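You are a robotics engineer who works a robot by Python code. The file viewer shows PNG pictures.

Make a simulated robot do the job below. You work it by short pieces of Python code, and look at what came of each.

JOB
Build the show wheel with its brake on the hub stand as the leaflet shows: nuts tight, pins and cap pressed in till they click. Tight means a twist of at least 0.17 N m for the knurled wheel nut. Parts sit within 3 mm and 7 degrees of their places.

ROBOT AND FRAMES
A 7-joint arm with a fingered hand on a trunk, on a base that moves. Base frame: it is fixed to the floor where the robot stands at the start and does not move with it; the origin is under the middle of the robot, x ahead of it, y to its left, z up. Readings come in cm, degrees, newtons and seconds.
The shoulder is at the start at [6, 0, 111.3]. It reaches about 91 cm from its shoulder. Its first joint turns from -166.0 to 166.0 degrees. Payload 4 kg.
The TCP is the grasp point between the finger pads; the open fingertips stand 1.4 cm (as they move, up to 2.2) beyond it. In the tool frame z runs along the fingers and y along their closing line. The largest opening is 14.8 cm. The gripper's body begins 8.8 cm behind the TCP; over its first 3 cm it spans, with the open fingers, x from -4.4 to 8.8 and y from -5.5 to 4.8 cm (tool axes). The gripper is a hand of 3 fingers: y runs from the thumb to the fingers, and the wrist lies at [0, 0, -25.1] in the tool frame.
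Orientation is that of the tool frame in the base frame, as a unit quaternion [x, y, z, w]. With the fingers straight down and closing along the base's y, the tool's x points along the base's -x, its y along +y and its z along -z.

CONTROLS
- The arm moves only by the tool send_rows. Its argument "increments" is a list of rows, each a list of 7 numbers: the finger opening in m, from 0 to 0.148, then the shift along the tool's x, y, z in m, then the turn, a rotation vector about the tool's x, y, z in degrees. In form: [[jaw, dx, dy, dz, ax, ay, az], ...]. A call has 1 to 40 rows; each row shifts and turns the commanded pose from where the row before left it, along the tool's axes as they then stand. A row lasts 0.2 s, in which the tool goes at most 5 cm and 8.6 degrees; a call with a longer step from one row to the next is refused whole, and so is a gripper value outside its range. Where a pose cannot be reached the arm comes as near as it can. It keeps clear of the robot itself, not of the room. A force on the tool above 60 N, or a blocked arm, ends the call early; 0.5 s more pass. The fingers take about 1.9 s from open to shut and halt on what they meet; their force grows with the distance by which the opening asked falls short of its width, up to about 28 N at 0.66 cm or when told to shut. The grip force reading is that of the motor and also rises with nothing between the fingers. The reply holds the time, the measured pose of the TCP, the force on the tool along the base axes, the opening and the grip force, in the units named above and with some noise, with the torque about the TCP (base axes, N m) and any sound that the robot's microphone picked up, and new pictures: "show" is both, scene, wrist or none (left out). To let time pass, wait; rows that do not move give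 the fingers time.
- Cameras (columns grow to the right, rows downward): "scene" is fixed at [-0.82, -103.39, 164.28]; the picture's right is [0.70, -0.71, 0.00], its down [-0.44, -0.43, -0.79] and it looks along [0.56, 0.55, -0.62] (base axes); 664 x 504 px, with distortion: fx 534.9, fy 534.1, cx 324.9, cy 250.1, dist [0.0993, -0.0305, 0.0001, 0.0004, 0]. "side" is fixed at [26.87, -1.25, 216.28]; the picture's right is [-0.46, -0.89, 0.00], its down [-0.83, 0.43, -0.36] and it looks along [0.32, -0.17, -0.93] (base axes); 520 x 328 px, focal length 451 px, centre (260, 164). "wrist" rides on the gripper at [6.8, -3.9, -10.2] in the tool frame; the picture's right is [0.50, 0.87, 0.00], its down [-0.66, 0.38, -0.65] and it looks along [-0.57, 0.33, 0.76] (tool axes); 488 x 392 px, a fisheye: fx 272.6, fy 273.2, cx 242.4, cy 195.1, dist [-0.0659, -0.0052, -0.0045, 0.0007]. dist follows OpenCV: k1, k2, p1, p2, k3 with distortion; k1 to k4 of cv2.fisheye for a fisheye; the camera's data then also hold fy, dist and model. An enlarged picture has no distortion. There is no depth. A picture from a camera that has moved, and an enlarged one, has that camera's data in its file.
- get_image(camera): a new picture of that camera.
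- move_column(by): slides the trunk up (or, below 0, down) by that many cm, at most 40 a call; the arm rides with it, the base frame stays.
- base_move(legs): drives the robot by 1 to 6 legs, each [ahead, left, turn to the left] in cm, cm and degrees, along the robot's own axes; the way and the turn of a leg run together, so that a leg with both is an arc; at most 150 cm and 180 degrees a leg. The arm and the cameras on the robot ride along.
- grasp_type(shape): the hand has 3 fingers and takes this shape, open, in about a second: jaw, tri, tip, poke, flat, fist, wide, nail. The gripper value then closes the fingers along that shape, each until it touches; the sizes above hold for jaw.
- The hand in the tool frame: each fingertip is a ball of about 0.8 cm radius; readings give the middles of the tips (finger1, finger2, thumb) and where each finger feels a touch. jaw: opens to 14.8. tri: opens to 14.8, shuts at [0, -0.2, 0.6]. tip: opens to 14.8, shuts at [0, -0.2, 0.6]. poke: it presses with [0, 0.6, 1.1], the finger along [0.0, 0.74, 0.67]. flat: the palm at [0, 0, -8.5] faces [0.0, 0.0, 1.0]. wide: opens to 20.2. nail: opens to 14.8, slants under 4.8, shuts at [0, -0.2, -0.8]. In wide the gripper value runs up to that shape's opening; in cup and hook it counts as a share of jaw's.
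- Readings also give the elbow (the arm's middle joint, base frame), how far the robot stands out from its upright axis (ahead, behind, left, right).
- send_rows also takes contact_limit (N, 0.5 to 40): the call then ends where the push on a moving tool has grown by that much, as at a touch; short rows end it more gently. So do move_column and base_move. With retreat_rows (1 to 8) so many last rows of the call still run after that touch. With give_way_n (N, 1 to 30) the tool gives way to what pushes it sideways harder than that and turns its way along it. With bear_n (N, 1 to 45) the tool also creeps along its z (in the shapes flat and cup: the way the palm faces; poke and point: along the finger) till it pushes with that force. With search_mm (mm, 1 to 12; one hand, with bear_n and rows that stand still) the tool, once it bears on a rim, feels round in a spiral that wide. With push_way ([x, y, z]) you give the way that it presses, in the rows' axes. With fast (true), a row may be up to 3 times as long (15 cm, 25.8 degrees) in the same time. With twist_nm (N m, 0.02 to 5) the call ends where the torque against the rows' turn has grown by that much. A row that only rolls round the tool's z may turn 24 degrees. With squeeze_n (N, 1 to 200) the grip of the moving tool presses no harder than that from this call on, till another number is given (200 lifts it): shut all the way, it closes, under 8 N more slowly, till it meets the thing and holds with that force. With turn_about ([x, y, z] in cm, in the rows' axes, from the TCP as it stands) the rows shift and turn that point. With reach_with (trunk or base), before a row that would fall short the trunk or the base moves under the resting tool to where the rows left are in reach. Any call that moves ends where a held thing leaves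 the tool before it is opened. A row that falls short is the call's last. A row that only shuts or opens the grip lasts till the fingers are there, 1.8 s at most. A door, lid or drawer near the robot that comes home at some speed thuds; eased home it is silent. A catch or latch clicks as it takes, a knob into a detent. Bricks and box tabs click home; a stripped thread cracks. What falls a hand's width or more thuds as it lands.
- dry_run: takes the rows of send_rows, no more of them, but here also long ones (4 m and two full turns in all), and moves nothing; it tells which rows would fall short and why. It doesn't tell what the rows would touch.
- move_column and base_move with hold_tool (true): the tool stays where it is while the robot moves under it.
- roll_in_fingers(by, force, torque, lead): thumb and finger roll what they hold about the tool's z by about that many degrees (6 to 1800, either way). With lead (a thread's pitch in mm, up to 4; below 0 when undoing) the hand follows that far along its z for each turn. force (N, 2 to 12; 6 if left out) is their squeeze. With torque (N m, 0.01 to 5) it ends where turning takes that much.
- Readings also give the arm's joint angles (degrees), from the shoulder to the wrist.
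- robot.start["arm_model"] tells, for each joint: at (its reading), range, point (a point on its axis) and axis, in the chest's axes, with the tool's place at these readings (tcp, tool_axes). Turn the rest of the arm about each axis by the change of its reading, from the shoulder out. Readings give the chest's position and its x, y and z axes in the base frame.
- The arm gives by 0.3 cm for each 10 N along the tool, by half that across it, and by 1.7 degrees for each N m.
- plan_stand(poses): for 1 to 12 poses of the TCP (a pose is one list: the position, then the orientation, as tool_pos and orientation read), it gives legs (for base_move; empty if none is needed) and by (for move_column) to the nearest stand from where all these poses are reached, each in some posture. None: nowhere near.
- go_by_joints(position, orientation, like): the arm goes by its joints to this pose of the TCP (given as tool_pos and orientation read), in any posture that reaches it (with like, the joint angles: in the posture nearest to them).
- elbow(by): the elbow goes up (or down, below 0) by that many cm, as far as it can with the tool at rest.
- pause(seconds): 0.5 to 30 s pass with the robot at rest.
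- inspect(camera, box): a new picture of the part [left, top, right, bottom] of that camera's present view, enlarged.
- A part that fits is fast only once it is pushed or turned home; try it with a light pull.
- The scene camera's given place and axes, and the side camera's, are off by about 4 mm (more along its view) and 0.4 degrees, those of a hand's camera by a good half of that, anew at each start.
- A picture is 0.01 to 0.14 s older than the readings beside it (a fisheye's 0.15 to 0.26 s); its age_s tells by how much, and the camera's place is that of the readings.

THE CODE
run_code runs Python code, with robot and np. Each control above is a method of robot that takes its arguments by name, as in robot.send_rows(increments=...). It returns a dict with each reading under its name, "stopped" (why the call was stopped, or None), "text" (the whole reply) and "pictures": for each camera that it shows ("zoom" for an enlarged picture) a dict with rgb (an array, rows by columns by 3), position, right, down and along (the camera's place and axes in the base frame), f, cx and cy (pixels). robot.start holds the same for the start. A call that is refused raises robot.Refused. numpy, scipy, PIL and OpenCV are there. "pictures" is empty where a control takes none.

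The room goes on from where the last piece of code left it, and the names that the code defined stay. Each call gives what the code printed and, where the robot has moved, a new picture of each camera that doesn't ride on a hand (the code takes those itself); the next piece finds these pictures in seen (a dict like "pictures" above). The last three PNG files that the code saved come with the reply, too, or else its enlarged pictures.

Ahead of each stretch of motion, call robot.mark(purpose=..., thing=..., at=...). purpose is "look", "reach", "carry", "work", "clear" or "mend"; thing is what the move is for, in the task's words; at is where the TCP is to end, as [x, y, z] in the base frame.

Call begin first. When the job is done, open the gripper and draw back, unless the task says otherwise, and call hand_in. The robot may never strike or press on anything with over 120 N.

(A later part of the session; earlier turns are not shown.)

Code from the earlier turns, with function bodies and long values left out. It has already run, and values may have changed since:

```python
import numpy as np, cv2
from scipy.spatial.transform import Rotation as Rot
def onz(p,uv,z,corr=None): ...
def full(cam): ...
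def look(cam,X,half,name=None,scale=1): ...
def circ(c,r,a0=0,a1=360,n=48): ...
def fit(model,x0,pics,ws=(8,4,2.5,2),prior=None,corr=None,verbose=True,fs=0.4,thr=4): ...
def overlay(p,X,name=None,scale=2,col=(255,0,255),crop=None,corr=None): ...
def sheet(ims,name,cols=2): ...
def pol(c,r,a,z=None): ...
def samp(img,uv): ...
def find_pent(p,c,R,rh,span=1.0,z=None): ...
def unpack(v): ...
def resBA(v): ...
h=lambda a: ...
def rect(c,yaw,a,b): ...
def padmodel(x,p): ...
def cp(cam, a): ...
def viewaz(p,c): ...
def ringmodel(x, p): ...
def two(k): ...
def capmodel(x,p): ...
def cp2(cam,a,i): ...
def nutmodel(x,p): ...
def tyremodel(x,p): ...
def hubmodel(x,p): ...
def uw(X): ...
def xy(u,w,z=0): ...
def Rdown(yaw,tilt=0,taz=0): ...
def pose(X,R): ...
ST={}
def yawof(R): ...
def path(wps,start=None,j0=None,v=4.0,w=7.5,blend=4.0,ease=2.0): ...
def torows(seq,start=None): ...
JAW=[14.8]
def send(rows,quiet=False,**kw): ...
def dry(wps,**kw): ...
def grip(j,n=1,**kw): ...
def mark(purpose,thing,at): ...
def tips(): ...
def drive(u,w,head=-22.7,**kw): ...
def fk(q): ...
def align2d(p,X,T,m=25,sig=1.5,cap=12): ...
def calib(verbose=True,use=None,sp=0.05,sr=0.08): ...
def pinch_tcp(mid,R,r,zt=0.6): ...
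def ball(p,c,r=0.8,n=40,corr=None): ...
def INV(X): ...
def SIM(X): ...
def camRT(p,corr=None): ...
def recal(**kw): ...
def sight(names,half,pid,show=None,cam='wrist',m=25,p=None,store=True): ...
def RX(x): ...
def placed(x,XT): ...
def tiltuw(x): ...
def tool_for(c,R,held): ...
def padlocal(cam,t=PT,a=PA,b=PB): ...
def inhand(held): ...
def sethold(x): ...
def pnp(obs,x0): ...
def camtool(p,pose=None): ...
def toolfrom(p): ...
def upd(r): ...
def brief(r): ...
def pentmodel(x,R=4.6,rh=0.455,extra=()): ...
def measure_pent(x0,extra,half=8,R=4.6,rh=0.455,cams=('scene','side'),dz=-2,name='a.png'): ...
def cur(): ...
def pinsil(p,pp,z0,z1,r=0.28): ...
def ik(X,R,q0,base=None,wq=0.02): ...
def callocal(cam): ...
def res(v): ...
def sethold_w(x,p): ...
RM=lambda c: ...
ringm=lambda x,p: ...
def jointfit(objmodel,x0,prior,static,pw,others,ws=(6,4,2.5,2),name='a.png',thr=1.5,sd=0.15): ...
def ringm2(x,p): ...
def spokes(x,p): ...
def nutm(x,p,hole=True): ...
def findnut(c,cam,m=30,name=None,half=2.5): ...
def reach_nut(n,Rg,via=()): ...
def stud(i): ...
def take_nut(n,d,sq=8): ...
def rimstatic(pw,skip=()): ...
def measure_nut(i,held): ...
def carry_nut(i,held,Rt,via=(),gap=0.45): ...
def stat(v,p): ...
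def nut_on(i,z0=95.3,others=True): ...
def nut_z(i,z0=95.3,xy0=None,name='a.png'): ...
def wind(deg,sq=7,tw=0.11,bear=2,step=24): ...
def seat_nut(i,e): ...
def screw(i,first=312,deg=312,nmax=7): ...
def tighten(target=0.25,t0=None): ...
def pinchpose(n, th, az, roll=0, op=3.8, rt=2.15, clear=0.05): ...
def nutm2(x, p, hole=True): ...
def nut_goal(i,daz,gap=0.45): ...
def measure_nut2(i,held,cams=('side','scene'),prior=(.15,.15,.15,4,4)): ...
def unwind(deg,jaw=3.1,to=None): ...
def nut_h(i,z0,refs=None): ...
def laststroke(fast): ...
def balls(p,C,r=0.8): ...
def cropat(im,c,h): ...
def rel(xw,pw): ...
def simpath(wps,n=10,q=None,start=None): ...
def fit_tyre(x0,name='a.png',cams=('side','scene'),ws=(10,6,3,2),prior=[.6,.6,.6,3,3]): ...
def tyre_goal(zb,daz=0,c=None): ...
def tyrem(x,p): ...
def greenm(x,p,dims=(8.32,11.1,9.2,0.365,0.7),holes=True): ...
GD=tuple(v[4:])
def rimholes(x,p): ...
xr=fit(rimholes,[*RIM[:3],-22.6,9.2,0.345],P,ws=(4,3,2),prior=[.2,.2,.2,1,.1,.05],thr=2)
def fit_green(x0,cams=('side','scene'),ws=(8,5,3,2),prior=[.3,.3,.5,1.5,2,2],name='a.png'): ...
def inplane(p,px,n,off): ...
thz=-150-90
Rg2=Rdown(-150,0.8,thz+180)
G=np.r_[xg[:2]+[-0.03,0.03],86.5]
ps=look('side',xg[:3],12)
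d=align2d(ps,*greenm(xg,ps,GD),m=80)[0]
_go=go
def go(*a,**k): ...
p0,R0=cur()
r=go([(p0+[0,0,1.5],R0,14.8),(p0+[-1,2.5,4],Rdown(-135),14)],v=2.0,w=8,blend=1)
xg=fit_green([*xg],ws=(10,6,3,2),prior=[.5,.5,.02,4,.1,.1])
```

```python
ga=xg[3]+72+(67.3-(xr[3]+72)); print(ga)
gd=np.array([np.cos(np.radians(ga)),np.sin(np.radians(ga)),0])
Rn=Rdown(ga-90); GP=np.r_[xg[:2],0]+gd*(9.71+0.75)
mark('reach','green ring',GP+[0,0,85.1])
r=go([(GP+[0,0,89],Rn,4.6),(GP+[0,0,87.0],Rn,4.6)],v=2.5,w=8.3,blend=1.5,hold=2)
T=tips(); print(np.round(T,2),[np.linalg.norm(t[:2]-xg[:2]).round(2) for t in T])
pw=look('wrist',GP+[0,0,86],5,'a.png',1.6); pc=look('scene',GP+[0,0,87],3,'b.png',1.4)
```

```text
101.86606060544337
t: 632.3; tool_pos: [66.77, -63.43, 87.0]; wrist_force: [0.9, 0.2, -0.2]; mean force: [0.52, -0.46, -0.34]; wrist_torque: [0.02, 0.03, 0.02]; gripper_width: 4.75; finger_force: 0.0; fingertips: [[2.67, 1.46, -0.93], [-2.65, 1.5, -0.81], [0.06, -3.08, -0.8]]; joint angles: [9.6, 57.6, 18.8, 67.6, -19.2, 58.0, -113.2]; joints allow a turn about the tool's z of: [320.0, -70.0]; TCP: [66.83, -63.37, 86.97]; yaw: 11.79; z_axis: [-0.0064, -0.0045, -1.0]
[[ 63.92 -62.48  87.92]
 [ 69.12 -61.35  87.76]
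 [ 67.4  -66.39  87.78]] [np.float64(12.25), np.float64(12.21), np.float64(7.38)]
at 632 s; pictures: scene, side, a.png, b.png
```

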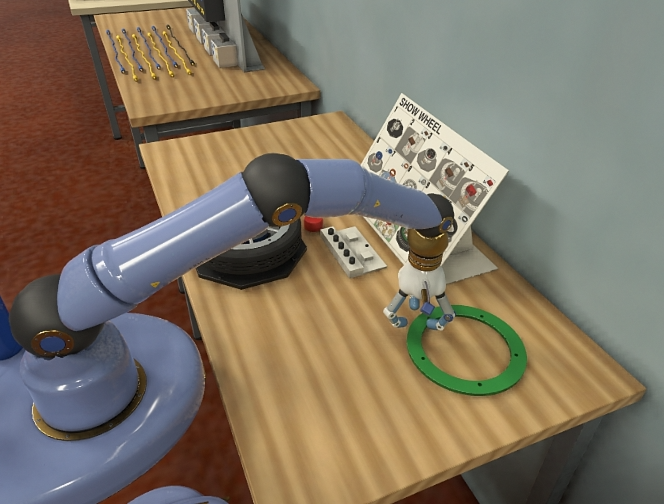

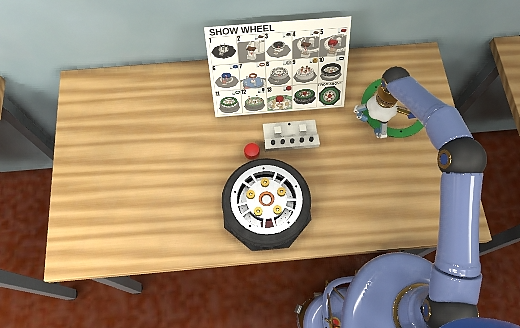

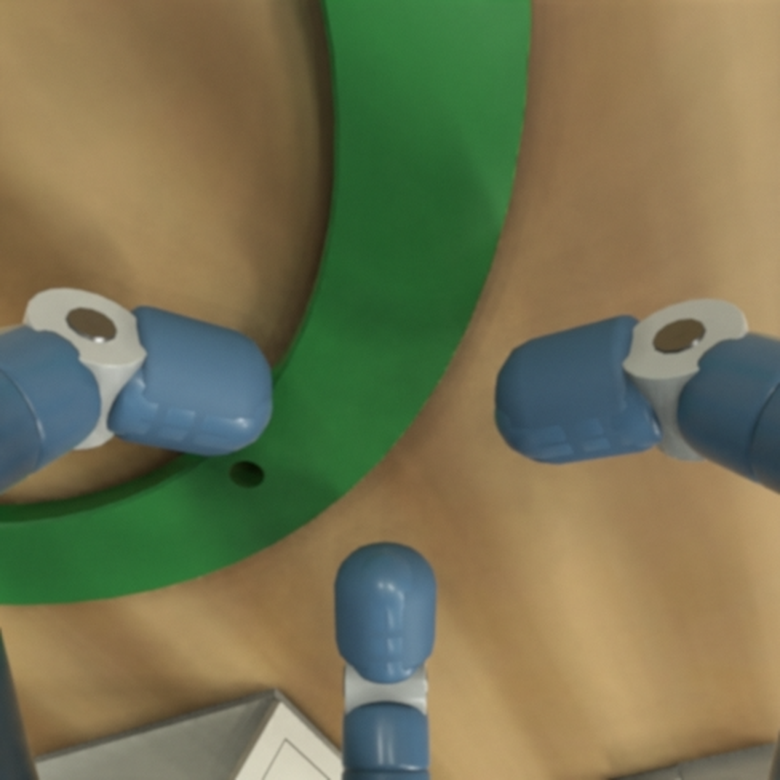

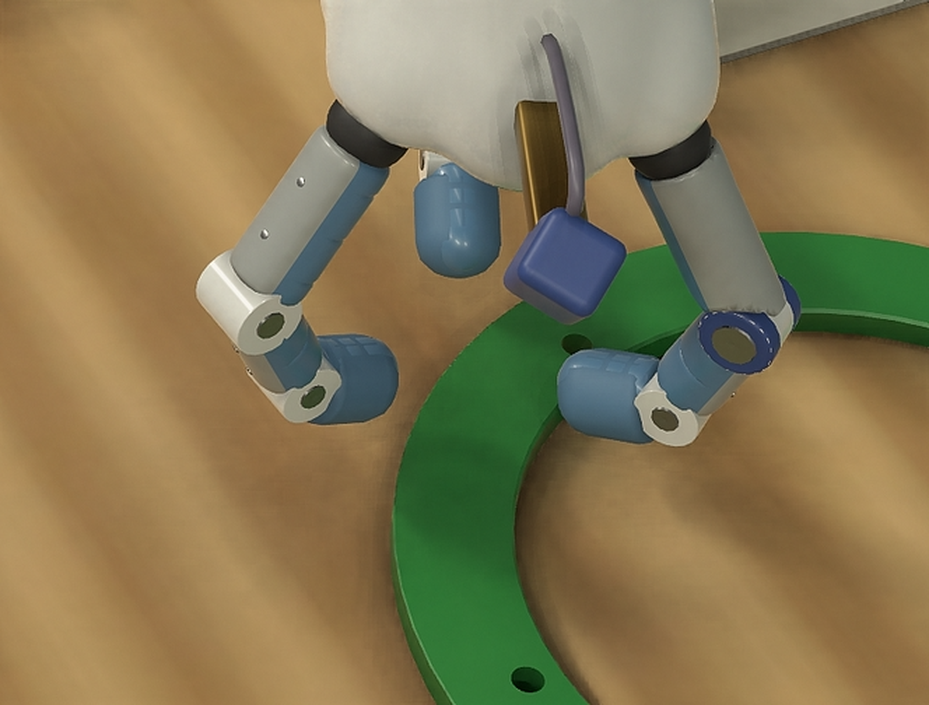

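```python
p0,R0=cur()
r=go([(np.r_[GP[:2]+[0.03,0.0],85.3],Rn)],v=0.6,quiet=True)
r=send([[0.046,0,0,0,0,0,0]]*4,bear_n=3)
r=send([[0]*7]*3,squeeze_n=10,bear_n=3); JAW[0]=0
pw=look('wrist',GP+[0,0,85.5],5,'b.png',1.6)
mark('carry','green ring',np.r_[xr[:2],94])
p0,R0=cur()
r=go([(p0+[0,0,3.0],R0)],v=0.6,hold=3)
xg2=fit_green([*xg[:2],xg[2]+1.5,xg[3],7.5*gd[1],-7.5*gd[0]],ws=(20,12,6,3,2),prior=[.5,.5,1,3,5,5])
```

```text
t: 634.7; tool_pos: [66.9, -63.34, 84.96]; wrist_force: [0.0, 0.0, 2.6]; mean force: [0.15, -0.05, 0.51]; wrist_torque: [-0.04, 0.01, 0.0]; gripper_width: 4.74; finger_force: 0.1; fingertips: [[2.73, 1.55, -0.76], [-2.65, 1.5, -0.81], [0.06, -3.08, -0.8]]; touch: [[2.38, 1.19, -0.01], [-2.31, 1.32, 0.01], [0.14, -2.86, 0.07]]; joint angles: [9.6, 59.8, 18.7, 67.2, -19.4, 55.9, -113.2]; joints allow a turn about the tool's z of: [320.0, -70.0]; TCP: [67.02, -63.27, 84.99]; yaw: 11.72; z_axis: [0.001, 0.0002, -1.0]
t: 635.8; tool_pos: [66.9, -63.34, 84.91]; wrist_force: [0.4, -0.1, 0.0]; mean force: [0.18, -0.73, 2.67]; wrist_torque: [0.01, -0.03, 0.02]; gripper_width: 3.37; finger_force: 9.6; fingertips: [[1.98, 1.22, -0.96], [-1.94, 1.07, -0.85], [-0.02, -2.61, -0.92]]; touch: [[1.86, 0.55, -0.7], [-1.76, 0.58, -0.47], [-0.09, -2.27, -0.58]]; joint angles: [9.6, 59.8, 18.7, 67.3, -19.4, 55.7, -113.2]; joints allow a turn about the tool's z of: [320.0, -70.0]; TCP: [66.99, -63.33, 84.87]; yaw: 11.77; z_axis: [0.0002, -0.0003, -1.0]
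t: 638.0; tool_pos: [66.86, -63.26, 87.87]; wrist_force: [-0.2, 0.7, -2.1]; mean force: [0.0, 0.29, -1.98]; wrist_torque: [0.0, 0.05, -0.02]; gripper_width: 2.73; finger_force: 9.8; fingertips: [[1.59, 1.04, -1.01], [-1.53, 1.04, -0.85], [0.01, -2.73, -0.64]]; touch: [[1.4, 0.29, -0.19], [-1.4, 0.35, -0.21], [-0.13, -2.16, 0.0]]; joint angles: [10.0, 56.9, 19.4, 67.4, -18.8, 58.7, -113.5]; joints allow a turn about the tool's z of: [320.0, -70.0]; TCP: [66.93, -63.21, 87.92]; yaw: 11.69; z_axis: [-0.0022, 0.0013, -1.0]
[ 69.161 -73.654  87.183  12.267   6.696   0.903] [('side', 116, 210, 0.24), ('scene', 187, 210, 0.2)]
at 638 s; pictures: scene, side, b.png, a.png
```

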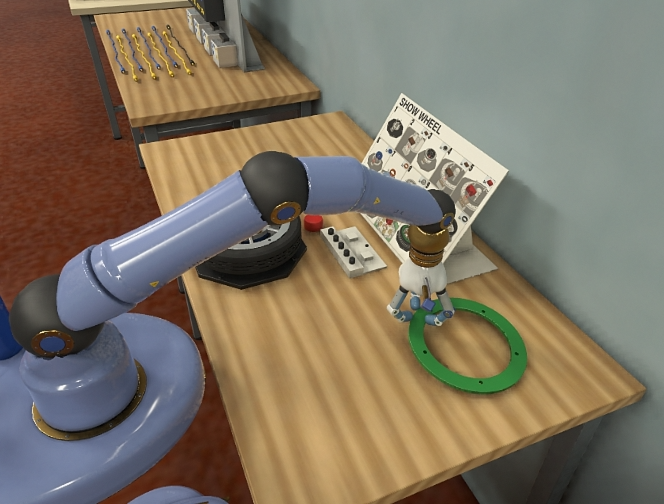

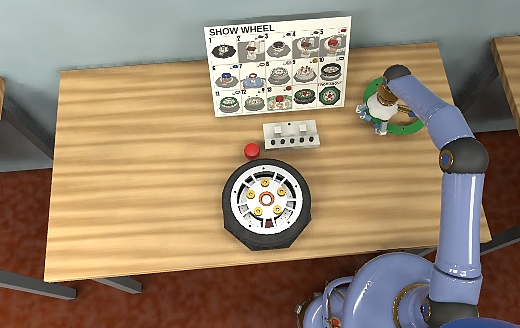

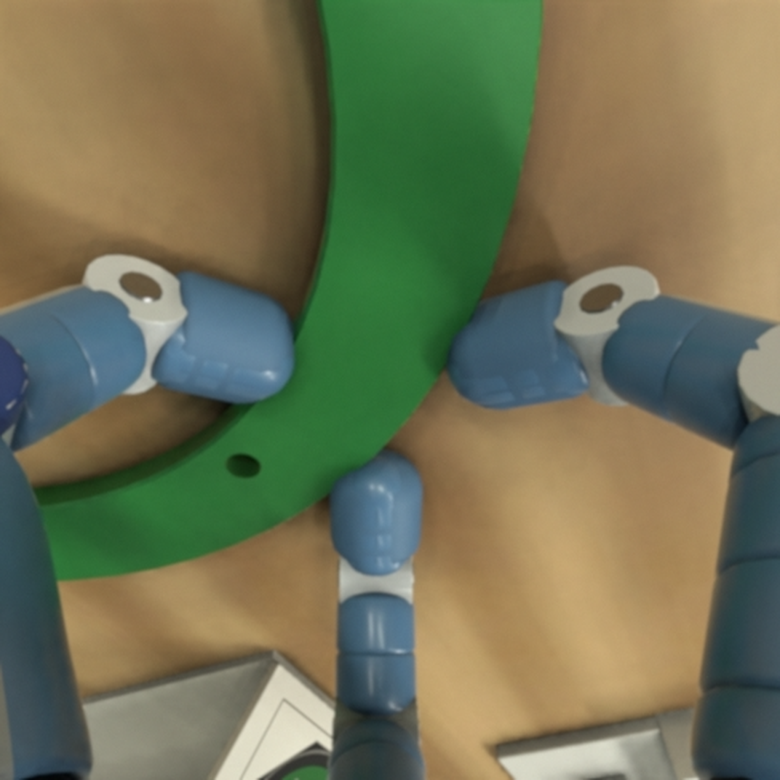

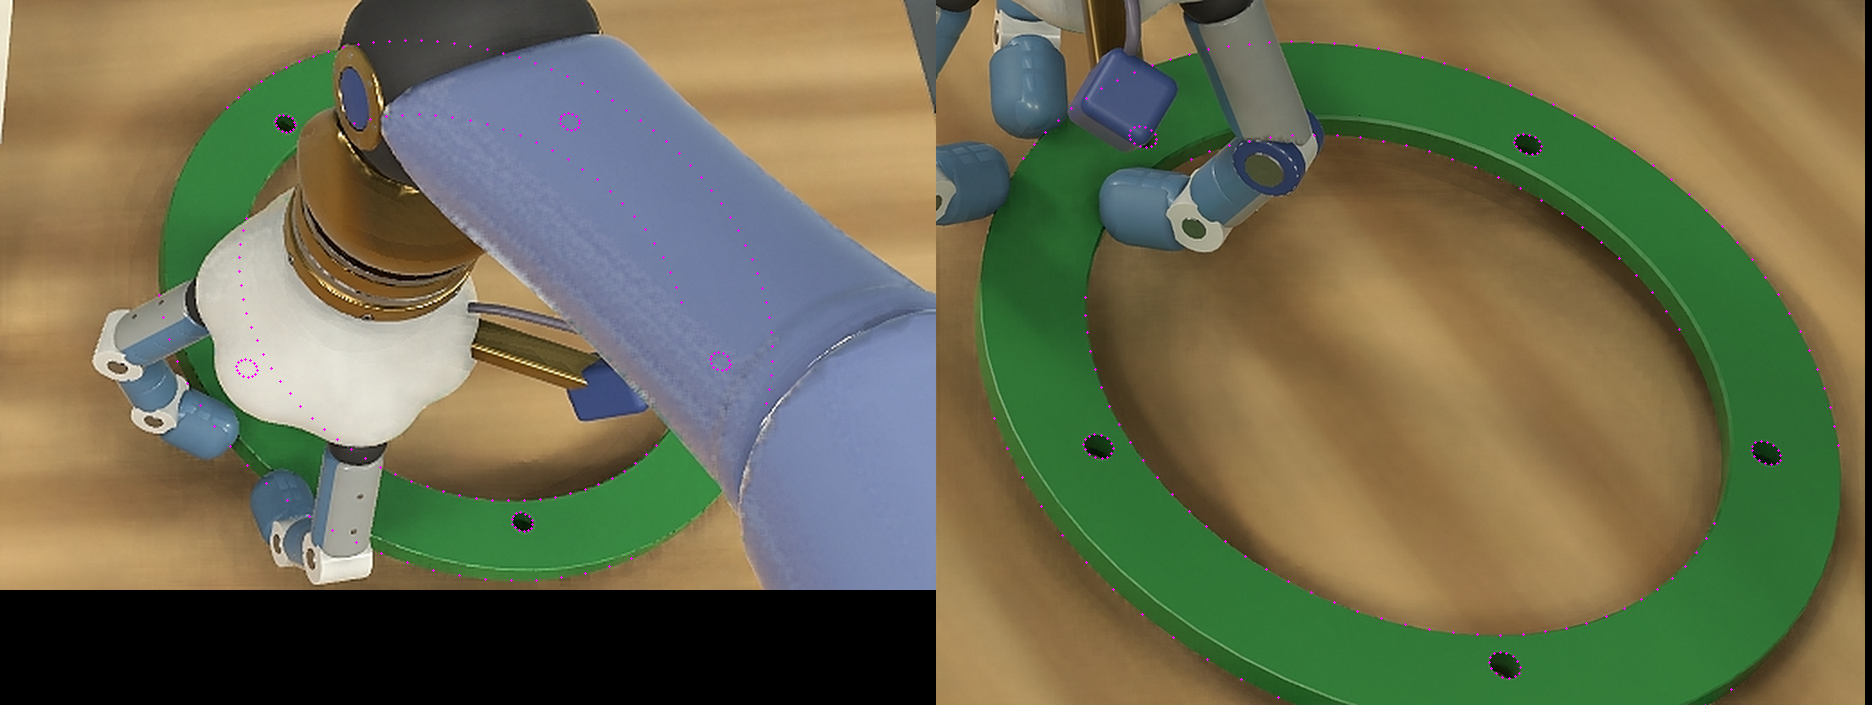

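```python
def ringframe(h,s):
    # x along the ring toward the grip, z its upper face's normal; h in table azimuth
    return Rot.from_euler('z',h-22.7,degrees=True)*Rot.from_euler('y',-s,degrees=True)
p0,R0=cur(); Rr=RX(xg2); nrm=Rr.apply([0,0,1]); ex=p0-xg2[:3]; ex-=nrm*(ex@nrm); ex/=np.linalg.norm(ex)
h0=np.degrees(np.arctan2(ex[1],ex[0]))+22.7; s0=np.degrees(np.arcsin(ex[2])); Q0=xg2[:3]-11.07*ex-0.8*nrm
F0=ringframe(h0,s0); tcpF=F0.inv().apply(p0-Q0); print(h0,s0,uw(Q0),Q0[2],tcpF)
def handpose(Q,h,s,rel=4.5):
    return np.array(Q)+ringframe(h,s).apply(tcpF), ringframe(h,s-rel)*ringframe(h0,0).inv()*R0
from scipy.interpolate import PchipInterpolator
K=np.array([[*uw(Q0),h0,s0],[96.5,-48.8,146,14],[90,-45.5,152,25],[83,-41.8,148,42],[78,-38,127,63],[76.5,-36,100,84]])
tt=np.linspace(0,5,26); KK=PchipInterpolator(np.arange(6),K)(tt)
W1=[(*handpose(xy(k[0],k[1],Q0[2]),k[2],k[3]),0) for k in KK[1:]]
o=simpath(W1,n=2)
for q,e in o[::6]+o[-1:]: print(q,e)
d=dry(W1,v=2.0,w=3.5,blend=0.5)
W2=[(*handpose(xy(75,-33,95.8),97,86),0),(*handpose(xy(64,-12,96),90,86),0),(*handpose(xy(62.25,-7.7,94),90,86),0)]
W3=[(*handpose(xy(62.25,-7.3,93.4),90,s),0) for s in (80,70,60,45,30,15,2)]
o=simpath(W1+W2+W3,n=2)
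for q,e in o[50::2]: print(q,e)
d=dry(W1+W2+W3,v=5,w=8.5,blend=0.5) if False else None
ps=look('side',xy(84,-8,87),7,'a.png',1.6)
print([uw(onz(ps,np.array(px)/1.6,z)).round(1) for px,z in []])
```

```text
124.76421195649048 6.7365358409941045 [ 98.448 -50.209] 85.09012689107114 [21.765  0.002  0.274]
[  12.1   56.4   20.7   68.7  -18.4   59.3 -117.3] 0.0
[  20.9   52.    25.9   76.9  -18.4   61.5 -134.4] 0.0
[  25.1   49.6   28.7   79.6  -17.1   67.1 -143. ] 0.0
[  27.9   46.7   31.1   83.1  -14.3   73.5 -146.8] 0.0
[  28.7   46.5   32.7   81.2   -9.5   83.4 -146.5] 0.0
[  28.5   49.5   33.6   74.7   -3.    95.2 -143.1] 0.0
[  29.4   54.6   34.1   66.7    8.7  103.1 -133.2] 0.0
[  33.8   59.9   34.9   61.5   21.6  105.  -124. ] 0.0
[  42.6   62.4   36.1   65.8   34.2   99.7 -121. ] 0.0
[  44.4   62.6   36.3   67.4   36.3   98.3 -121.2] 0.0
36 every row is in reach
fingertips at the last pose, as now bent (base frame): [[55.3, -61.4, 107.8], [58.4, -62.0, 107.8], [56.7, -62.1, 104.1]]
[  46.5   55.9   38.6   72.3   40.3   97.5 -118.2] 0.0
[  51.1   35.3   45.8  103.2   55.1   81.6 -124.4] 0.0
[  47.4   23.9   54.   124.8   74.5   66.5 -136.3] 0.0
[  42.8   23.4   55.3  126.3   77.5   60.2 -137.2] 0.0
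[  36.8   20.1   55.6  123.7   75.1   52.8 -129.5] 0.0
[  27.1   18.2   53.9  118.8   66.5   44.  -115.7] 0.0
[  8.9  19.2  45.5 111.   46.9  36.7 -91.9] 0.0
[-16.3  24.3  29.5  99.2  20.5  38.4 -62.1] 0.0
[-34.9  33.8  17.5  85.4   3.1  48.4 -42.8] 0.0
[-45.9  45.8  10.7  70.2  -5.8  61.4 -33.6] 0.0
[]
at 638 s; pictures: scene, side, a.png
```

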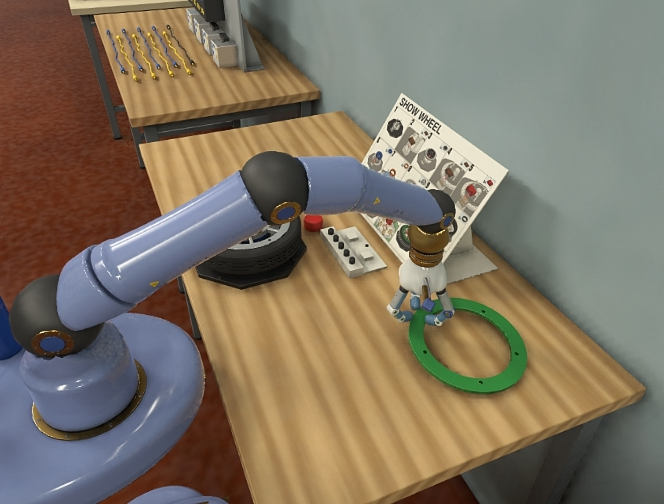

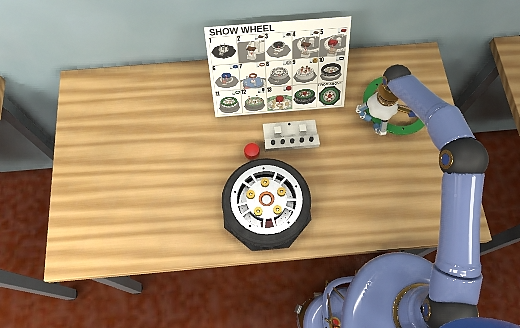

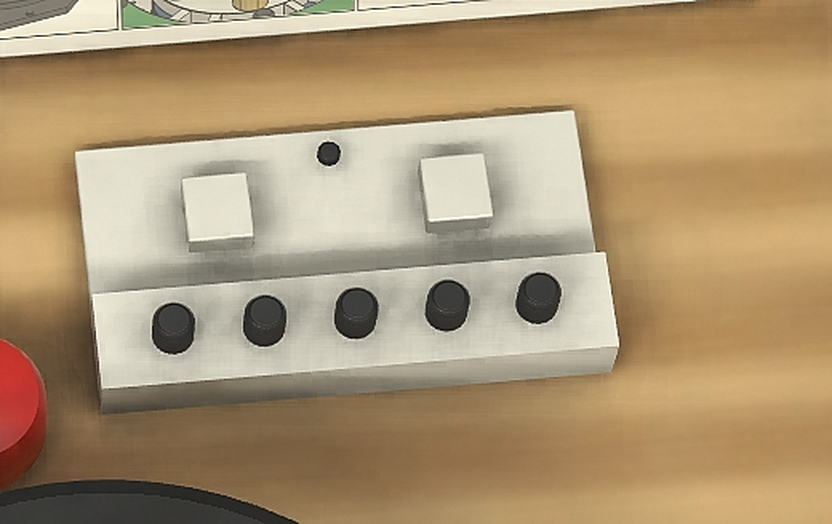

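```python
import inspect as _i
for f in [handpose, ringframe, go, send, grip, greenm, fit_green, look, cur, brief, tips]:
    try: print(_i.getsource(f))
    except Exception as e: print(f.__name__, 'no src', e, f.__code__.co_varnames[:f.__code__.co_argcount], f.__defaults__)
print(len(W1),len(W2),len(W3))
for w in W1+W2+W3: print(np.round(w[0],2), np.round(uw(w[0]),2), np.round(w[1].apply([0,0,1]),2))
print(JAW, cur())
```

```text
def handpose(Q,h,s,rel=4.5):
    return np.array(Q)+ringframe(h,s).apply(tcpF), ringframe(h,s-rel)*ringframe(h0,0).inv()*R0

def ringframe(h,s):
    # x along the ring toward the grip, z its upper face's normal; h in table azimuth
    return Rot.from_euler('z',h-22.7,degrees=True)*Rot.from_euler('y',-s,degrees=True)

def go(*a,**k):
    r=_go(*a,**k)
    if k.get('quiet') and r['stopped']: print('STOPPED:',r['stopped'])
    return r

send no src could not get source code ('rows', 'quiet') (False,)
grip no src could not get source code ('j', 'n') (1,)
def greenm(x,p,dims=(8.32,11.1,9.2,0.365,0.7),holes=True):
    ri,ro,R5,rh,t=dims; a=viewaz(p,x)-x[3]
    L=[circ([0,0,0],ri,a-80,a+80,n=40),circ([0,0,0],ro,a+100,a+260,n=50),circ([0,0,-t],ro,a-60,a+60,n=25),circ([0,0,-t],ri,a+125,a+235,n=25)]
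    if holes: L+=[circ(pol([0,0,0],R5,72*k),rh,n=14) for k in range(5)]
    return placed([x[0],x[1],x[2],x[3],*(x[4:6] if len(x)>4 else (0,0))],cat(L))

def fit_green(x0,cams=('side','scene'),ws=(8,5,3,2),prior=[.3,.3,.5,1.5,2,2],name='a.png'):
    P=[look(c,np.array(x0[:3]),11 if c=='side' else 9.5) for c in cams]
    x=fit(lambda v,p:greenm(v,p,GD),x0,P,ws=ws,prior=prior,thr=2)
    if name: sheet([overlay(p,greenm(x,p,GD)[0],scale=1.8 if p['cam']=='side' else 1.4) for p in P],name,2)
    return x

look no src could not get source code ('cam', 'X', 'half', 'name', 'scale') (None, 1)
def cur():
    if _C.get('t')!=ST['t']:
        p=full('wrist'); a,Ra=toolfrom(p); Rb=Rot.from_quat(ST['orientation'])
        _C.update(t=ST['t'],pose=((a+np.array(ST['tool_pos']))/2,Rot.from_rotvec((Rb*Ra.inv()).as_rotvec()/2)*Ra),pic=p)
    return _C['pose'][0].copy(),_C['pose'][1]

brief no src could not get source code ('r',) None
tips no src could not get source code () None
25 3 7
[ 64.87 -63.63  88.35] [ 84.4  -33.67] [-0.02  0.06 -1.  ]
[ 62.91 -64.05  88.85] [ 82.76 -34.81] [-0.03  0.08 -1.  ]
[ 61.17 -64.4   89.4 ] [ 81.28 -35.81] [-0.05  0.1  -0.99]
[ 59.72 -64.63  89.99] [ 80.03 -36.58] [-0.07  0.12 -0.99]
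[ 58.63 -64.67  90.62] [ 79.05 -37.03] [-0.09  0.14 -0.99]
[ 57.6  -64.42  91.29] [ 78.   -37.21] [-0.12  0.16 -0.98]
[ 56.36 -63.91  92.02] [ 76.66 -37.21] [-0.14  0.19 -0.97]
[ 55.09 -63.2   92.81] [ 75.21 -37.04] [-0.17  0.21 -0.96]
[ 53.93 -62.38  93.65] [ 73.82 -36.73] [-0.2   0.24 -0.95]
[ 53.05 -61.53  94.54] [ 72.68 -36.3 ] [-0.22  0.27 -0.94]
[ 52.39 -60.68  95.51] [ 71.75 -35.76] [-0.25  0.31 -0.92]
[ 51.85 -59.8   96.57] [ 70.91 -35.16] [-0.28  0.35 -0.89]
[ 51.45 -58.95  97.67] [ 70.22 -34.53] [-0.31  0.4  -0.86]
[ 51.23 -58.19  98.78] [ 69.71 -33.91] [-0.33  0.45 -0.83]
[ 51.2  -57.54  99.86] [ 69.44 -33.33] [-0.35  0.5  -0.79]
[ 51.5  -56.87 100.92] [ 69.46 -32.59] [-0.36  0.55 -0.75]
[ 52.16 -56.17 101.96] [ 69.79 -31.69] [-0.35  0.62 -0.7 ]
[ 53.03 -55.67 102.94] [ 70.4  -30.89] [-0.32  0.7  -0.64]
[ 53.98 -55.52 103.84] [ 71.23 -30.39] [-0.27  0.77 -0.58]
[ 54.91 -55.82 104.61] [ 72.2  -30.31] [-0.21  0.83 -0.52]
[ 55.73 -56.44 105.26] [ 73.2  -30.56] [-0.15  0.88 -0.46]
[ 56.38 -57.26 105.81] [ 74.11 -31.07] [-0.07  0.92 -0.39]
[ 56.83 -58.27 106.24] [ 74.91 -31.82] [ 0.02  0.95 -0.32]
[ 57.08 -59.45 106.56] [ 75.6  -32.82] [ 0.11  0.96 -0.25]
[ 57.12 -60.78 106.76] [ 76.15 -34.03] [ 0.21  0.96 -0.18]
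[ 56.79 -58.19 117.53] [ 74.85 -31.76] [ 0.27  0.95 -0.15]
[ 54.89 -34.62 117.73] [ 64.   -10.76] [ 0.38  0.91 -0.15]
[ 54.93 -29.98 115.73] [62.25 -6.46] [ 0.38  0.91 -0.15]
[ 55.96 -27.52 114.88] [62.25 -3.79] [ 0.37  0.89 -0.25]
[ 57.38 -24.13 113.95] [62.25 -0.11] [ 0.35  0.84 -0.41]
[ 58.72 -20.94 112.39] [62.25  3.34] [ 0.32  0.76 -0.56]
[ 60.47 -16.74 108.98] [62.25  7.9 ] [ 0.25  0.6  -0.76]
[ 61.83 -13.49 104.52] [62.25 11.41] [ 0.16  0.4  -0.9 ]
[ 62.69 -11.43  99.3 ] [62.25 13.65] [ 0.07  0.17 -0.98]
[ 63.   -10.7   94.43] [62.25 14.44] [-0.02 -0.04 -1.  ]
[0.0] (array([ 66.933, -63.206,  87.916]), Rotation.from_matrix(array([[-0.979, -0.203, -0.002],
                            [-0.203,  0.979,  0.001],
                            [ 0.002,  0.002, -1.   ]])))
at 638 s; pictures: none, as the robot has not moved
```

```python
from PIL import Image
ps=full('scene'); pw=full('wrist'); pd=full('side')
Image.fromarray(ps['rgb']).resize((1328,1008),Image.LANCZOS).save('a.png')
Image.fromarray(pw['rgb']).resize((976,784),Image.LANCZOS).save('b.png')
Image.fromarray(pd['rgb']).resize((1040,656),Image.LANCZOS).save('c.png')
print({k:v for k,v in ST.items() if k not in('pictures','text')})
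```

```text
{'stopped': None, 't': 638.0, 'tool_pos': [66.86, -63.26, 87.87], 'orientation': [-0.102, 0.995, 0.001, -0.001], 'wrist_force': [-0.2, 0.7, -2.1], 'mean force': [0.0, 0.29, -1.98], 'wrist_torque': [0.0, 0.05, -0.02], 'gripper_width': 2.73, 'finger_force': 9.8, 'shape': 'nail', 'fingertips': [[1.59, 1.04, -1.01], [-1.53, 1.04, -0.85], [0.01, -2.73, -0.64]], 'touch': [[1.4, 0.29, -0.19], [-1.4, 0.35, -0.21], [-0.13, -2.16, 0.0]], 'joint angles': [10.0, 56.9, 19.4, 67.4, -18.8, 58.7, -113.5], 'elbow': [38.12, -56.25, 127.05], "joints allow a turn about the tool's z of": [320.0, -70.0], 'trunk travel left (down, up)': [-54.9, 4.1], 'robot x, y, heading': [6.9, -38.78, -22.5], 'stands out': [70.0, 33.2, 31.6, 32.2], 'chest position': [6.8, -38.65, 111.46], 'chest axes': [[0.9229, -0.3851, -0.0002], [0.3851, 0.9229, -0.0001], [0.0003, 0.0, 1.0]]}
at 638 s; pictures: a.png, b.png, c.png
```

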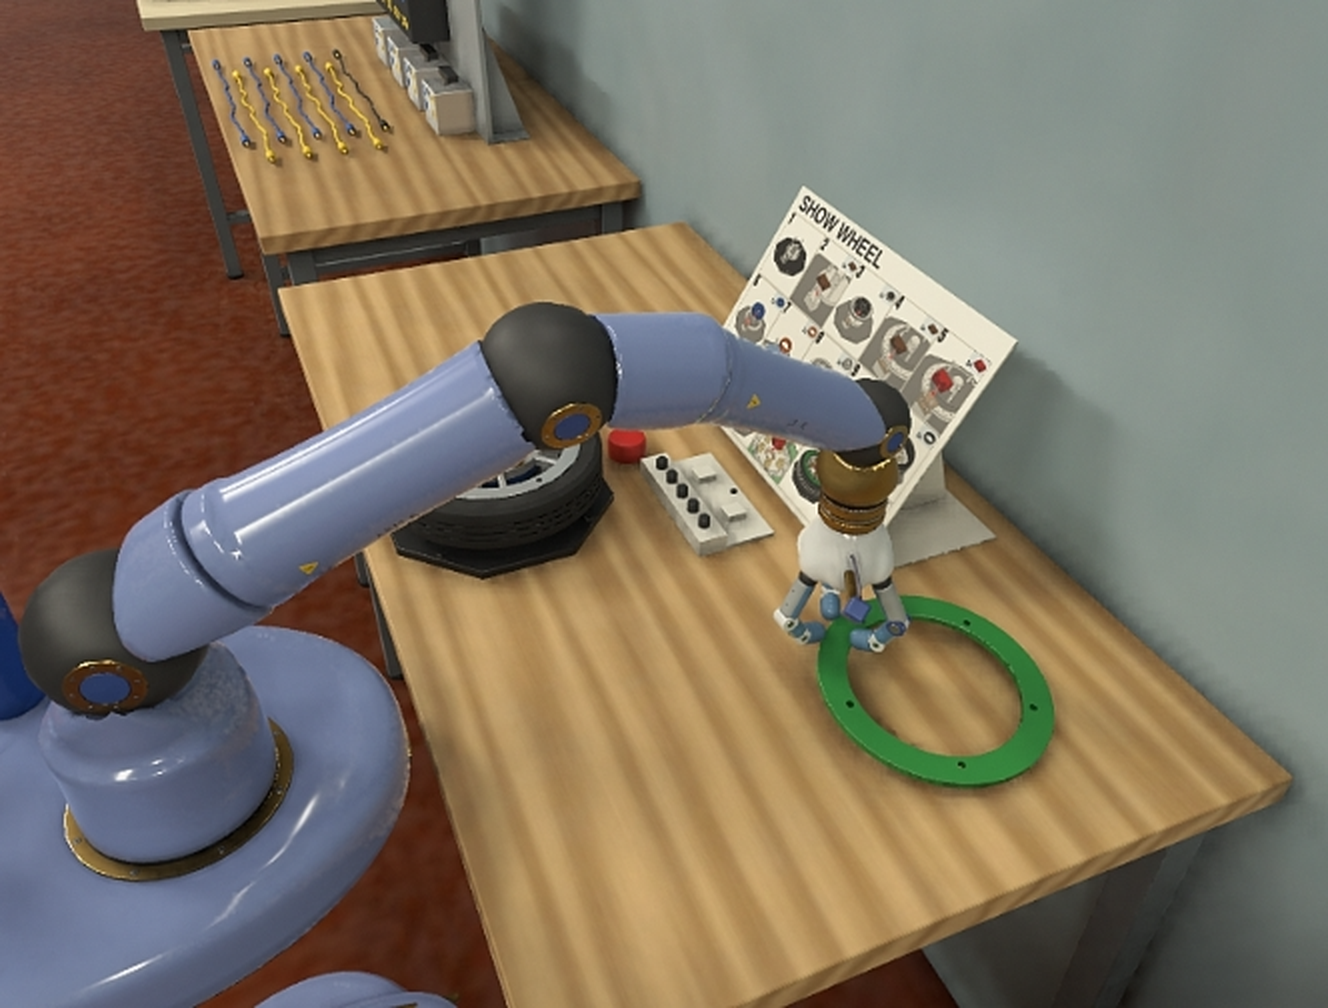

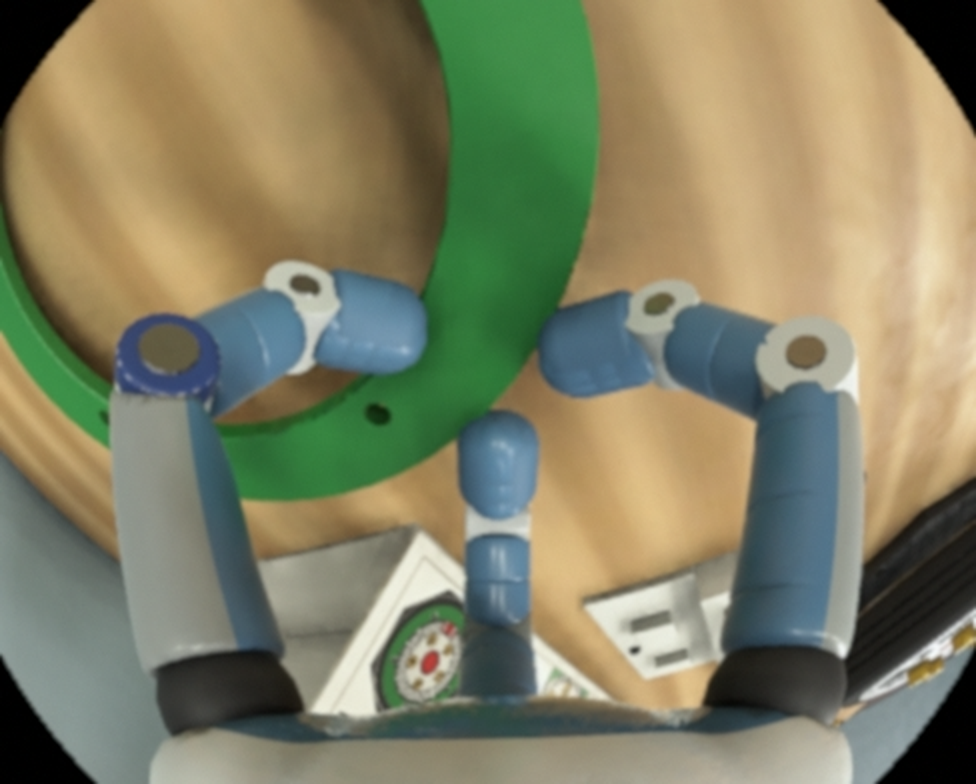

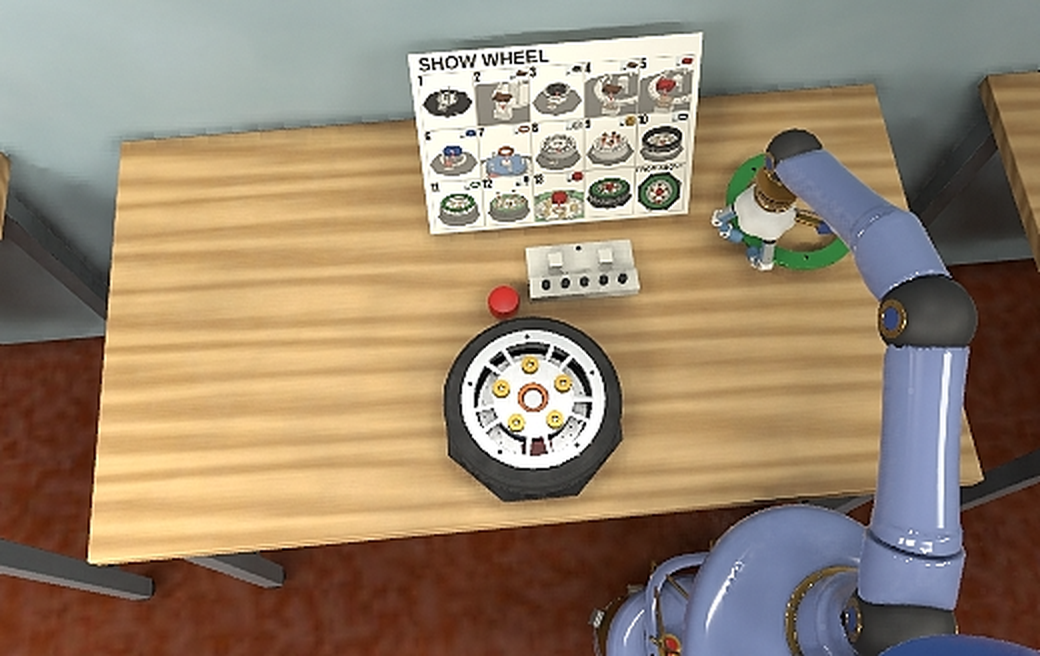

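```python
mark('carry','green ring',W1[11][0])
r=go(W1[:12],v=2.0,w=3.5,blend=0.5,hold=3,quiet=True)
print({k:ST[k] for k in('stopped','t','tool_pos','mean force','wrist_torque','gripper_width','finger_force','fingertips','touch','joint angles') if k in ST})
pw=full('wrist'); Image.fromarray(pw['rgb']).resize((976,784),Image.LANCZOS).save('b.png')
p=look('scene',xy(85,-42,90),18,name='a.png')
```

```text
{'stopped': None, 't': 641.7, 'tool_pos': [51.88, -59.99, 96.44], 'mean force': [-0.33, -0.3, -1.83], 'wrist_torque': [0.04, 0.01, -0.04], 'gripper_width': 2.76, 'finger_force': 10.5, 'fingertips': [[1.65, 1.02, -0.8], [-1.53, 1.04, -0.85], [0.01, -2.73, -0.64]], 'touch': [[1.45, 0.28, -0.06], [-1.38, 0.27, -0.11], [0.04, -2.18, 0.0]], 'joint angles': [29.0, 46.3, 33.0, 82.1, -10.6, 81.4, -147.0]}
at 642 s; pictures: scene, side, b.png, a.png
```

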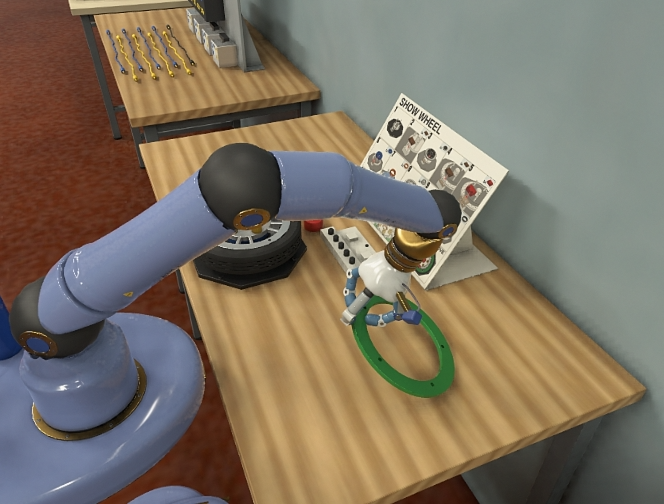

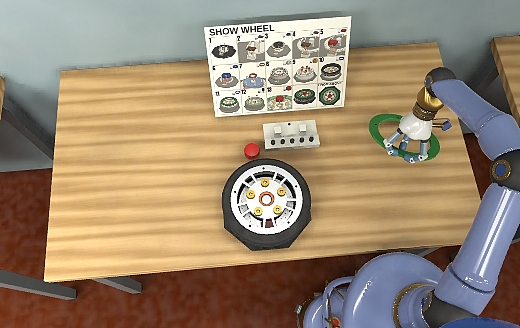

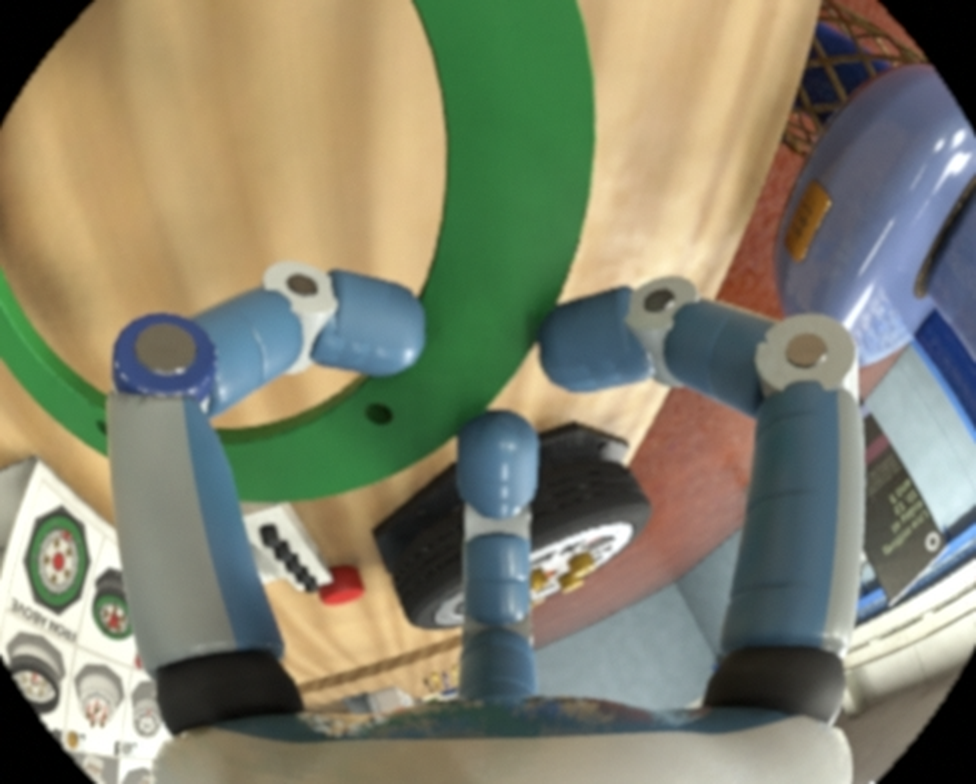

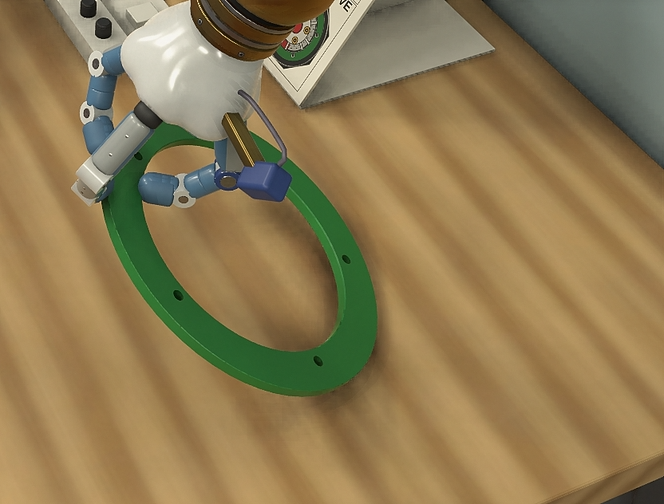

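```python
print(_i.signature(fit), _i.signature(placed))
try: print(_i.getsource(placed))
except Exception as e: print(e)
pos,R=cur()
# predicted ring pose from the plan
def ringpred(pos,R,rel=4.5):
    Rf=R*(ringframe(h0,0).inv()*R0).inv()*Rot.from_euler('y',-rel,degrees=True)
    Q=pos-Rf.apply(tcpF)
    return Q,Rf
Q,Rf=ringpred(pos,R); print(Q,uw(Q),Rf.as_euler('ZYX',degrees=True))
print(xg2,h0)
def gm_local(full_=True):
    ri,ro,R5,rh,t=GD
    return None
print(placed([0,0,0,0,10,0],circ([0,0,0],1,n=4)))
print(placed([0,0,0,0,0,10],circ([0,0,0],1,n=4)))
print(placed([0,0,0,90,10,0],circ([0,0,0],1,n=4)))
```

```text
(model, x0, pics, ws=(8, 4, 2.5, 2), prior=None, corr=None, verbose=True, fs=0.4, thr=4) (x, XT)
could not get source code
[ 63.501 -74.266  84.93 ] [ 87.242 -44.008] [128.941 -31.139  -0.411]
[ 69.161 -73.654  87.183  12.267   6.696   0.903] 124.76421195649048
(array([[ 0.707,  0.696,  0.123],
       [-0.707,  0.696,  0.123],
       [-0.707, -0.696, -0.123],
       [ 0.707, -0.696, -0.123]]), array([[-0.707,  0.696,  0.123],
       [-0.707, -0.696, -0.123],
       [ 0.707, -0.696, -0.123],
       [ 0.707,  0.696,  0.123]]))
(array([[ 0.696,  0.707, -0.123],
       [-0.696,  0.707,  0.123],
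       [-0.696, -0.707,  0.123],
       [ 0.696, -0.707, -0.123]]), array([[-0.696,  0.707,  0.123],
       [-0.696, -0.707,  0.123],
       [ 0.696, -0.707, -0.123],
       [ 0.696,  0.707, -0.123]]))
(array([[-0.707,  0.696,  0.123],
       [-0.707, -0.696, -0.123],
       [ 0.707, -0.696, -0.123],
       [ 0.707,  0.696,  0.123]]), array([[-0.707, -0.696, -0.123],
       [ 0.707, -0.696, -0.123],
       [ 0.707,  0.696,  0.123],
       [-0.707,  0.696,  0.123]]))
at 642 s; pictures: none, as the robot has not moved
```

```python
def ring_nominal(pos,R,rel=4.5):
    Q,Rf=ringpred(pos,R,rel)
    return Q+Rf.apply([GD[1],0,GD[4]]),Rf   # top centre, frame (x toward grip)
PHF=xg2[3]-(h0-22.7)   # hole phase in ring frame
print('phase in ring frame',PHF%72)
def ringgen(x,p,Rf):
    ri,ro,R5,rh,t=GD
    Rr=Rot.from_rotvec(Rf.apply(np.radians(x[3:6])))*Rf; C=np.array(x[:3])
    v=Rr.inv().apply(np.array(p['position'])-C)
    up=v[2]>-t/2; zt,zb=(0,-t) if up else (-t,0)
    L=[]
    th=np.arange(0,360,4.)
    def arc(r,z,cond):
        P=np.c_[r*np.cos(np.radians(th)),r*np.sin(np.radians(th)),np.full(len(th),z)]
        Tn=np.c_[-np.sin(np.radians(th)),np.cos(np.radians(th)),np.zeros(len(th))]
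        n=P.copy(); n[:,2]=0; n/=r
        return P,Tn,n
    out=[]
    # use the nominal view (fixed number of points)
    v0=Rf.inv().apply(np.array(p['position'])-ringgen.C0)
    for r_,z_,sg in((ri,zt,1),(ro,zt,-1),(ro,zb,1),(ri,zb,-1)):
        P,Tn,n=arc(r_,z_,None); d=v0-P; d/=np.linalg.norm(d,axis=1)[:,None]
        f=(n*d).sum(1)*sg
        m=f>0.08
        out.append((P[m],Tn[m]))
    for k in range(5): out.append(circ(pol([0,0,zt],R5,PHF+72*k),rh,n=14))
    X=np.vstack([o[0] for o in out]); Tn=np.vstack([o[1] for o in out])
    return C+Rr.apply(X),Rr.apply(Tn)
def fit_ring(cams=('side','scene'),rel=4.5,name='a.png',ws=(10,6,3,2),prior=[.6,.6,.6,3,4,3],C0=None,Rf=None):
    pos,R=cur()
    if C0 is None: C0,Rf=ring_nominal(pos,R,rel)
    ringgen.C0=C0
    P=[look(c,C0,13 if c=='side' else 11.5) if c!='wrist' else full('wrist') for c in cams]
    x=fit(lambda v,p:ringgen(v,p,Rf),[*C0,0,0,0],P,ws=ws,prior=prior,thr=2)
    if name: sheet([overlay(p,ringgen(x,p,Rf)[0],scale=1.6 if p['cam']=='side' else 1.3) for p in P],name,2)
    Rr=Rot.from_rotvec(Rf.apply(np.radians(x[3:6])))*Rf; C=np.array(x[:3])
    Q=C-Rr.apply([GD[1],0,GD[4]])
    print('C',C,'Q',Q,uw(Q),'hsr',Rr.as_euler('ZYX',degrees=True)+[22.7,0,0],'delta',x[3:],'tcp in ring frame',Rr.inv().apply(pos-Q))
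    return C,Rr
C,Rr=fit_ring(('side','scene','wrist'))
pos,R=cur()
for t_ in ST['touch']:
    X=Rr.inv().apply(pos+R.apply(t_)-C); print('touch r,z',np.hypot(*X[:2]),X[2])
```

```text
phase in ring frame 54.20237544716839
[ 57.773 -67.207  91.408   0.152   0.532   0.67 ] [('side', 209, 240, 0.2), ('scene', 212, 239, 0.26), ('wrist', 98, 241, 0.71)]
C [ 57.773 -67.207  91.408] Q [ 63.608 -74.217  85.083] [ 87.321 -43.921] hsr [152.416 -30.6    -0.657] delta [0.152 0.532 0.67 ] tcp in ring frame [21.708 -0.136  0.331]
touch r,z 11.024660907938499 -0.4307312985055385
touch r,z 10.994028551505258 -0.37692979808276184
touch r,z 8.463079864780473 -0.3230375976804981
at 642 s; pictures: a.png
```

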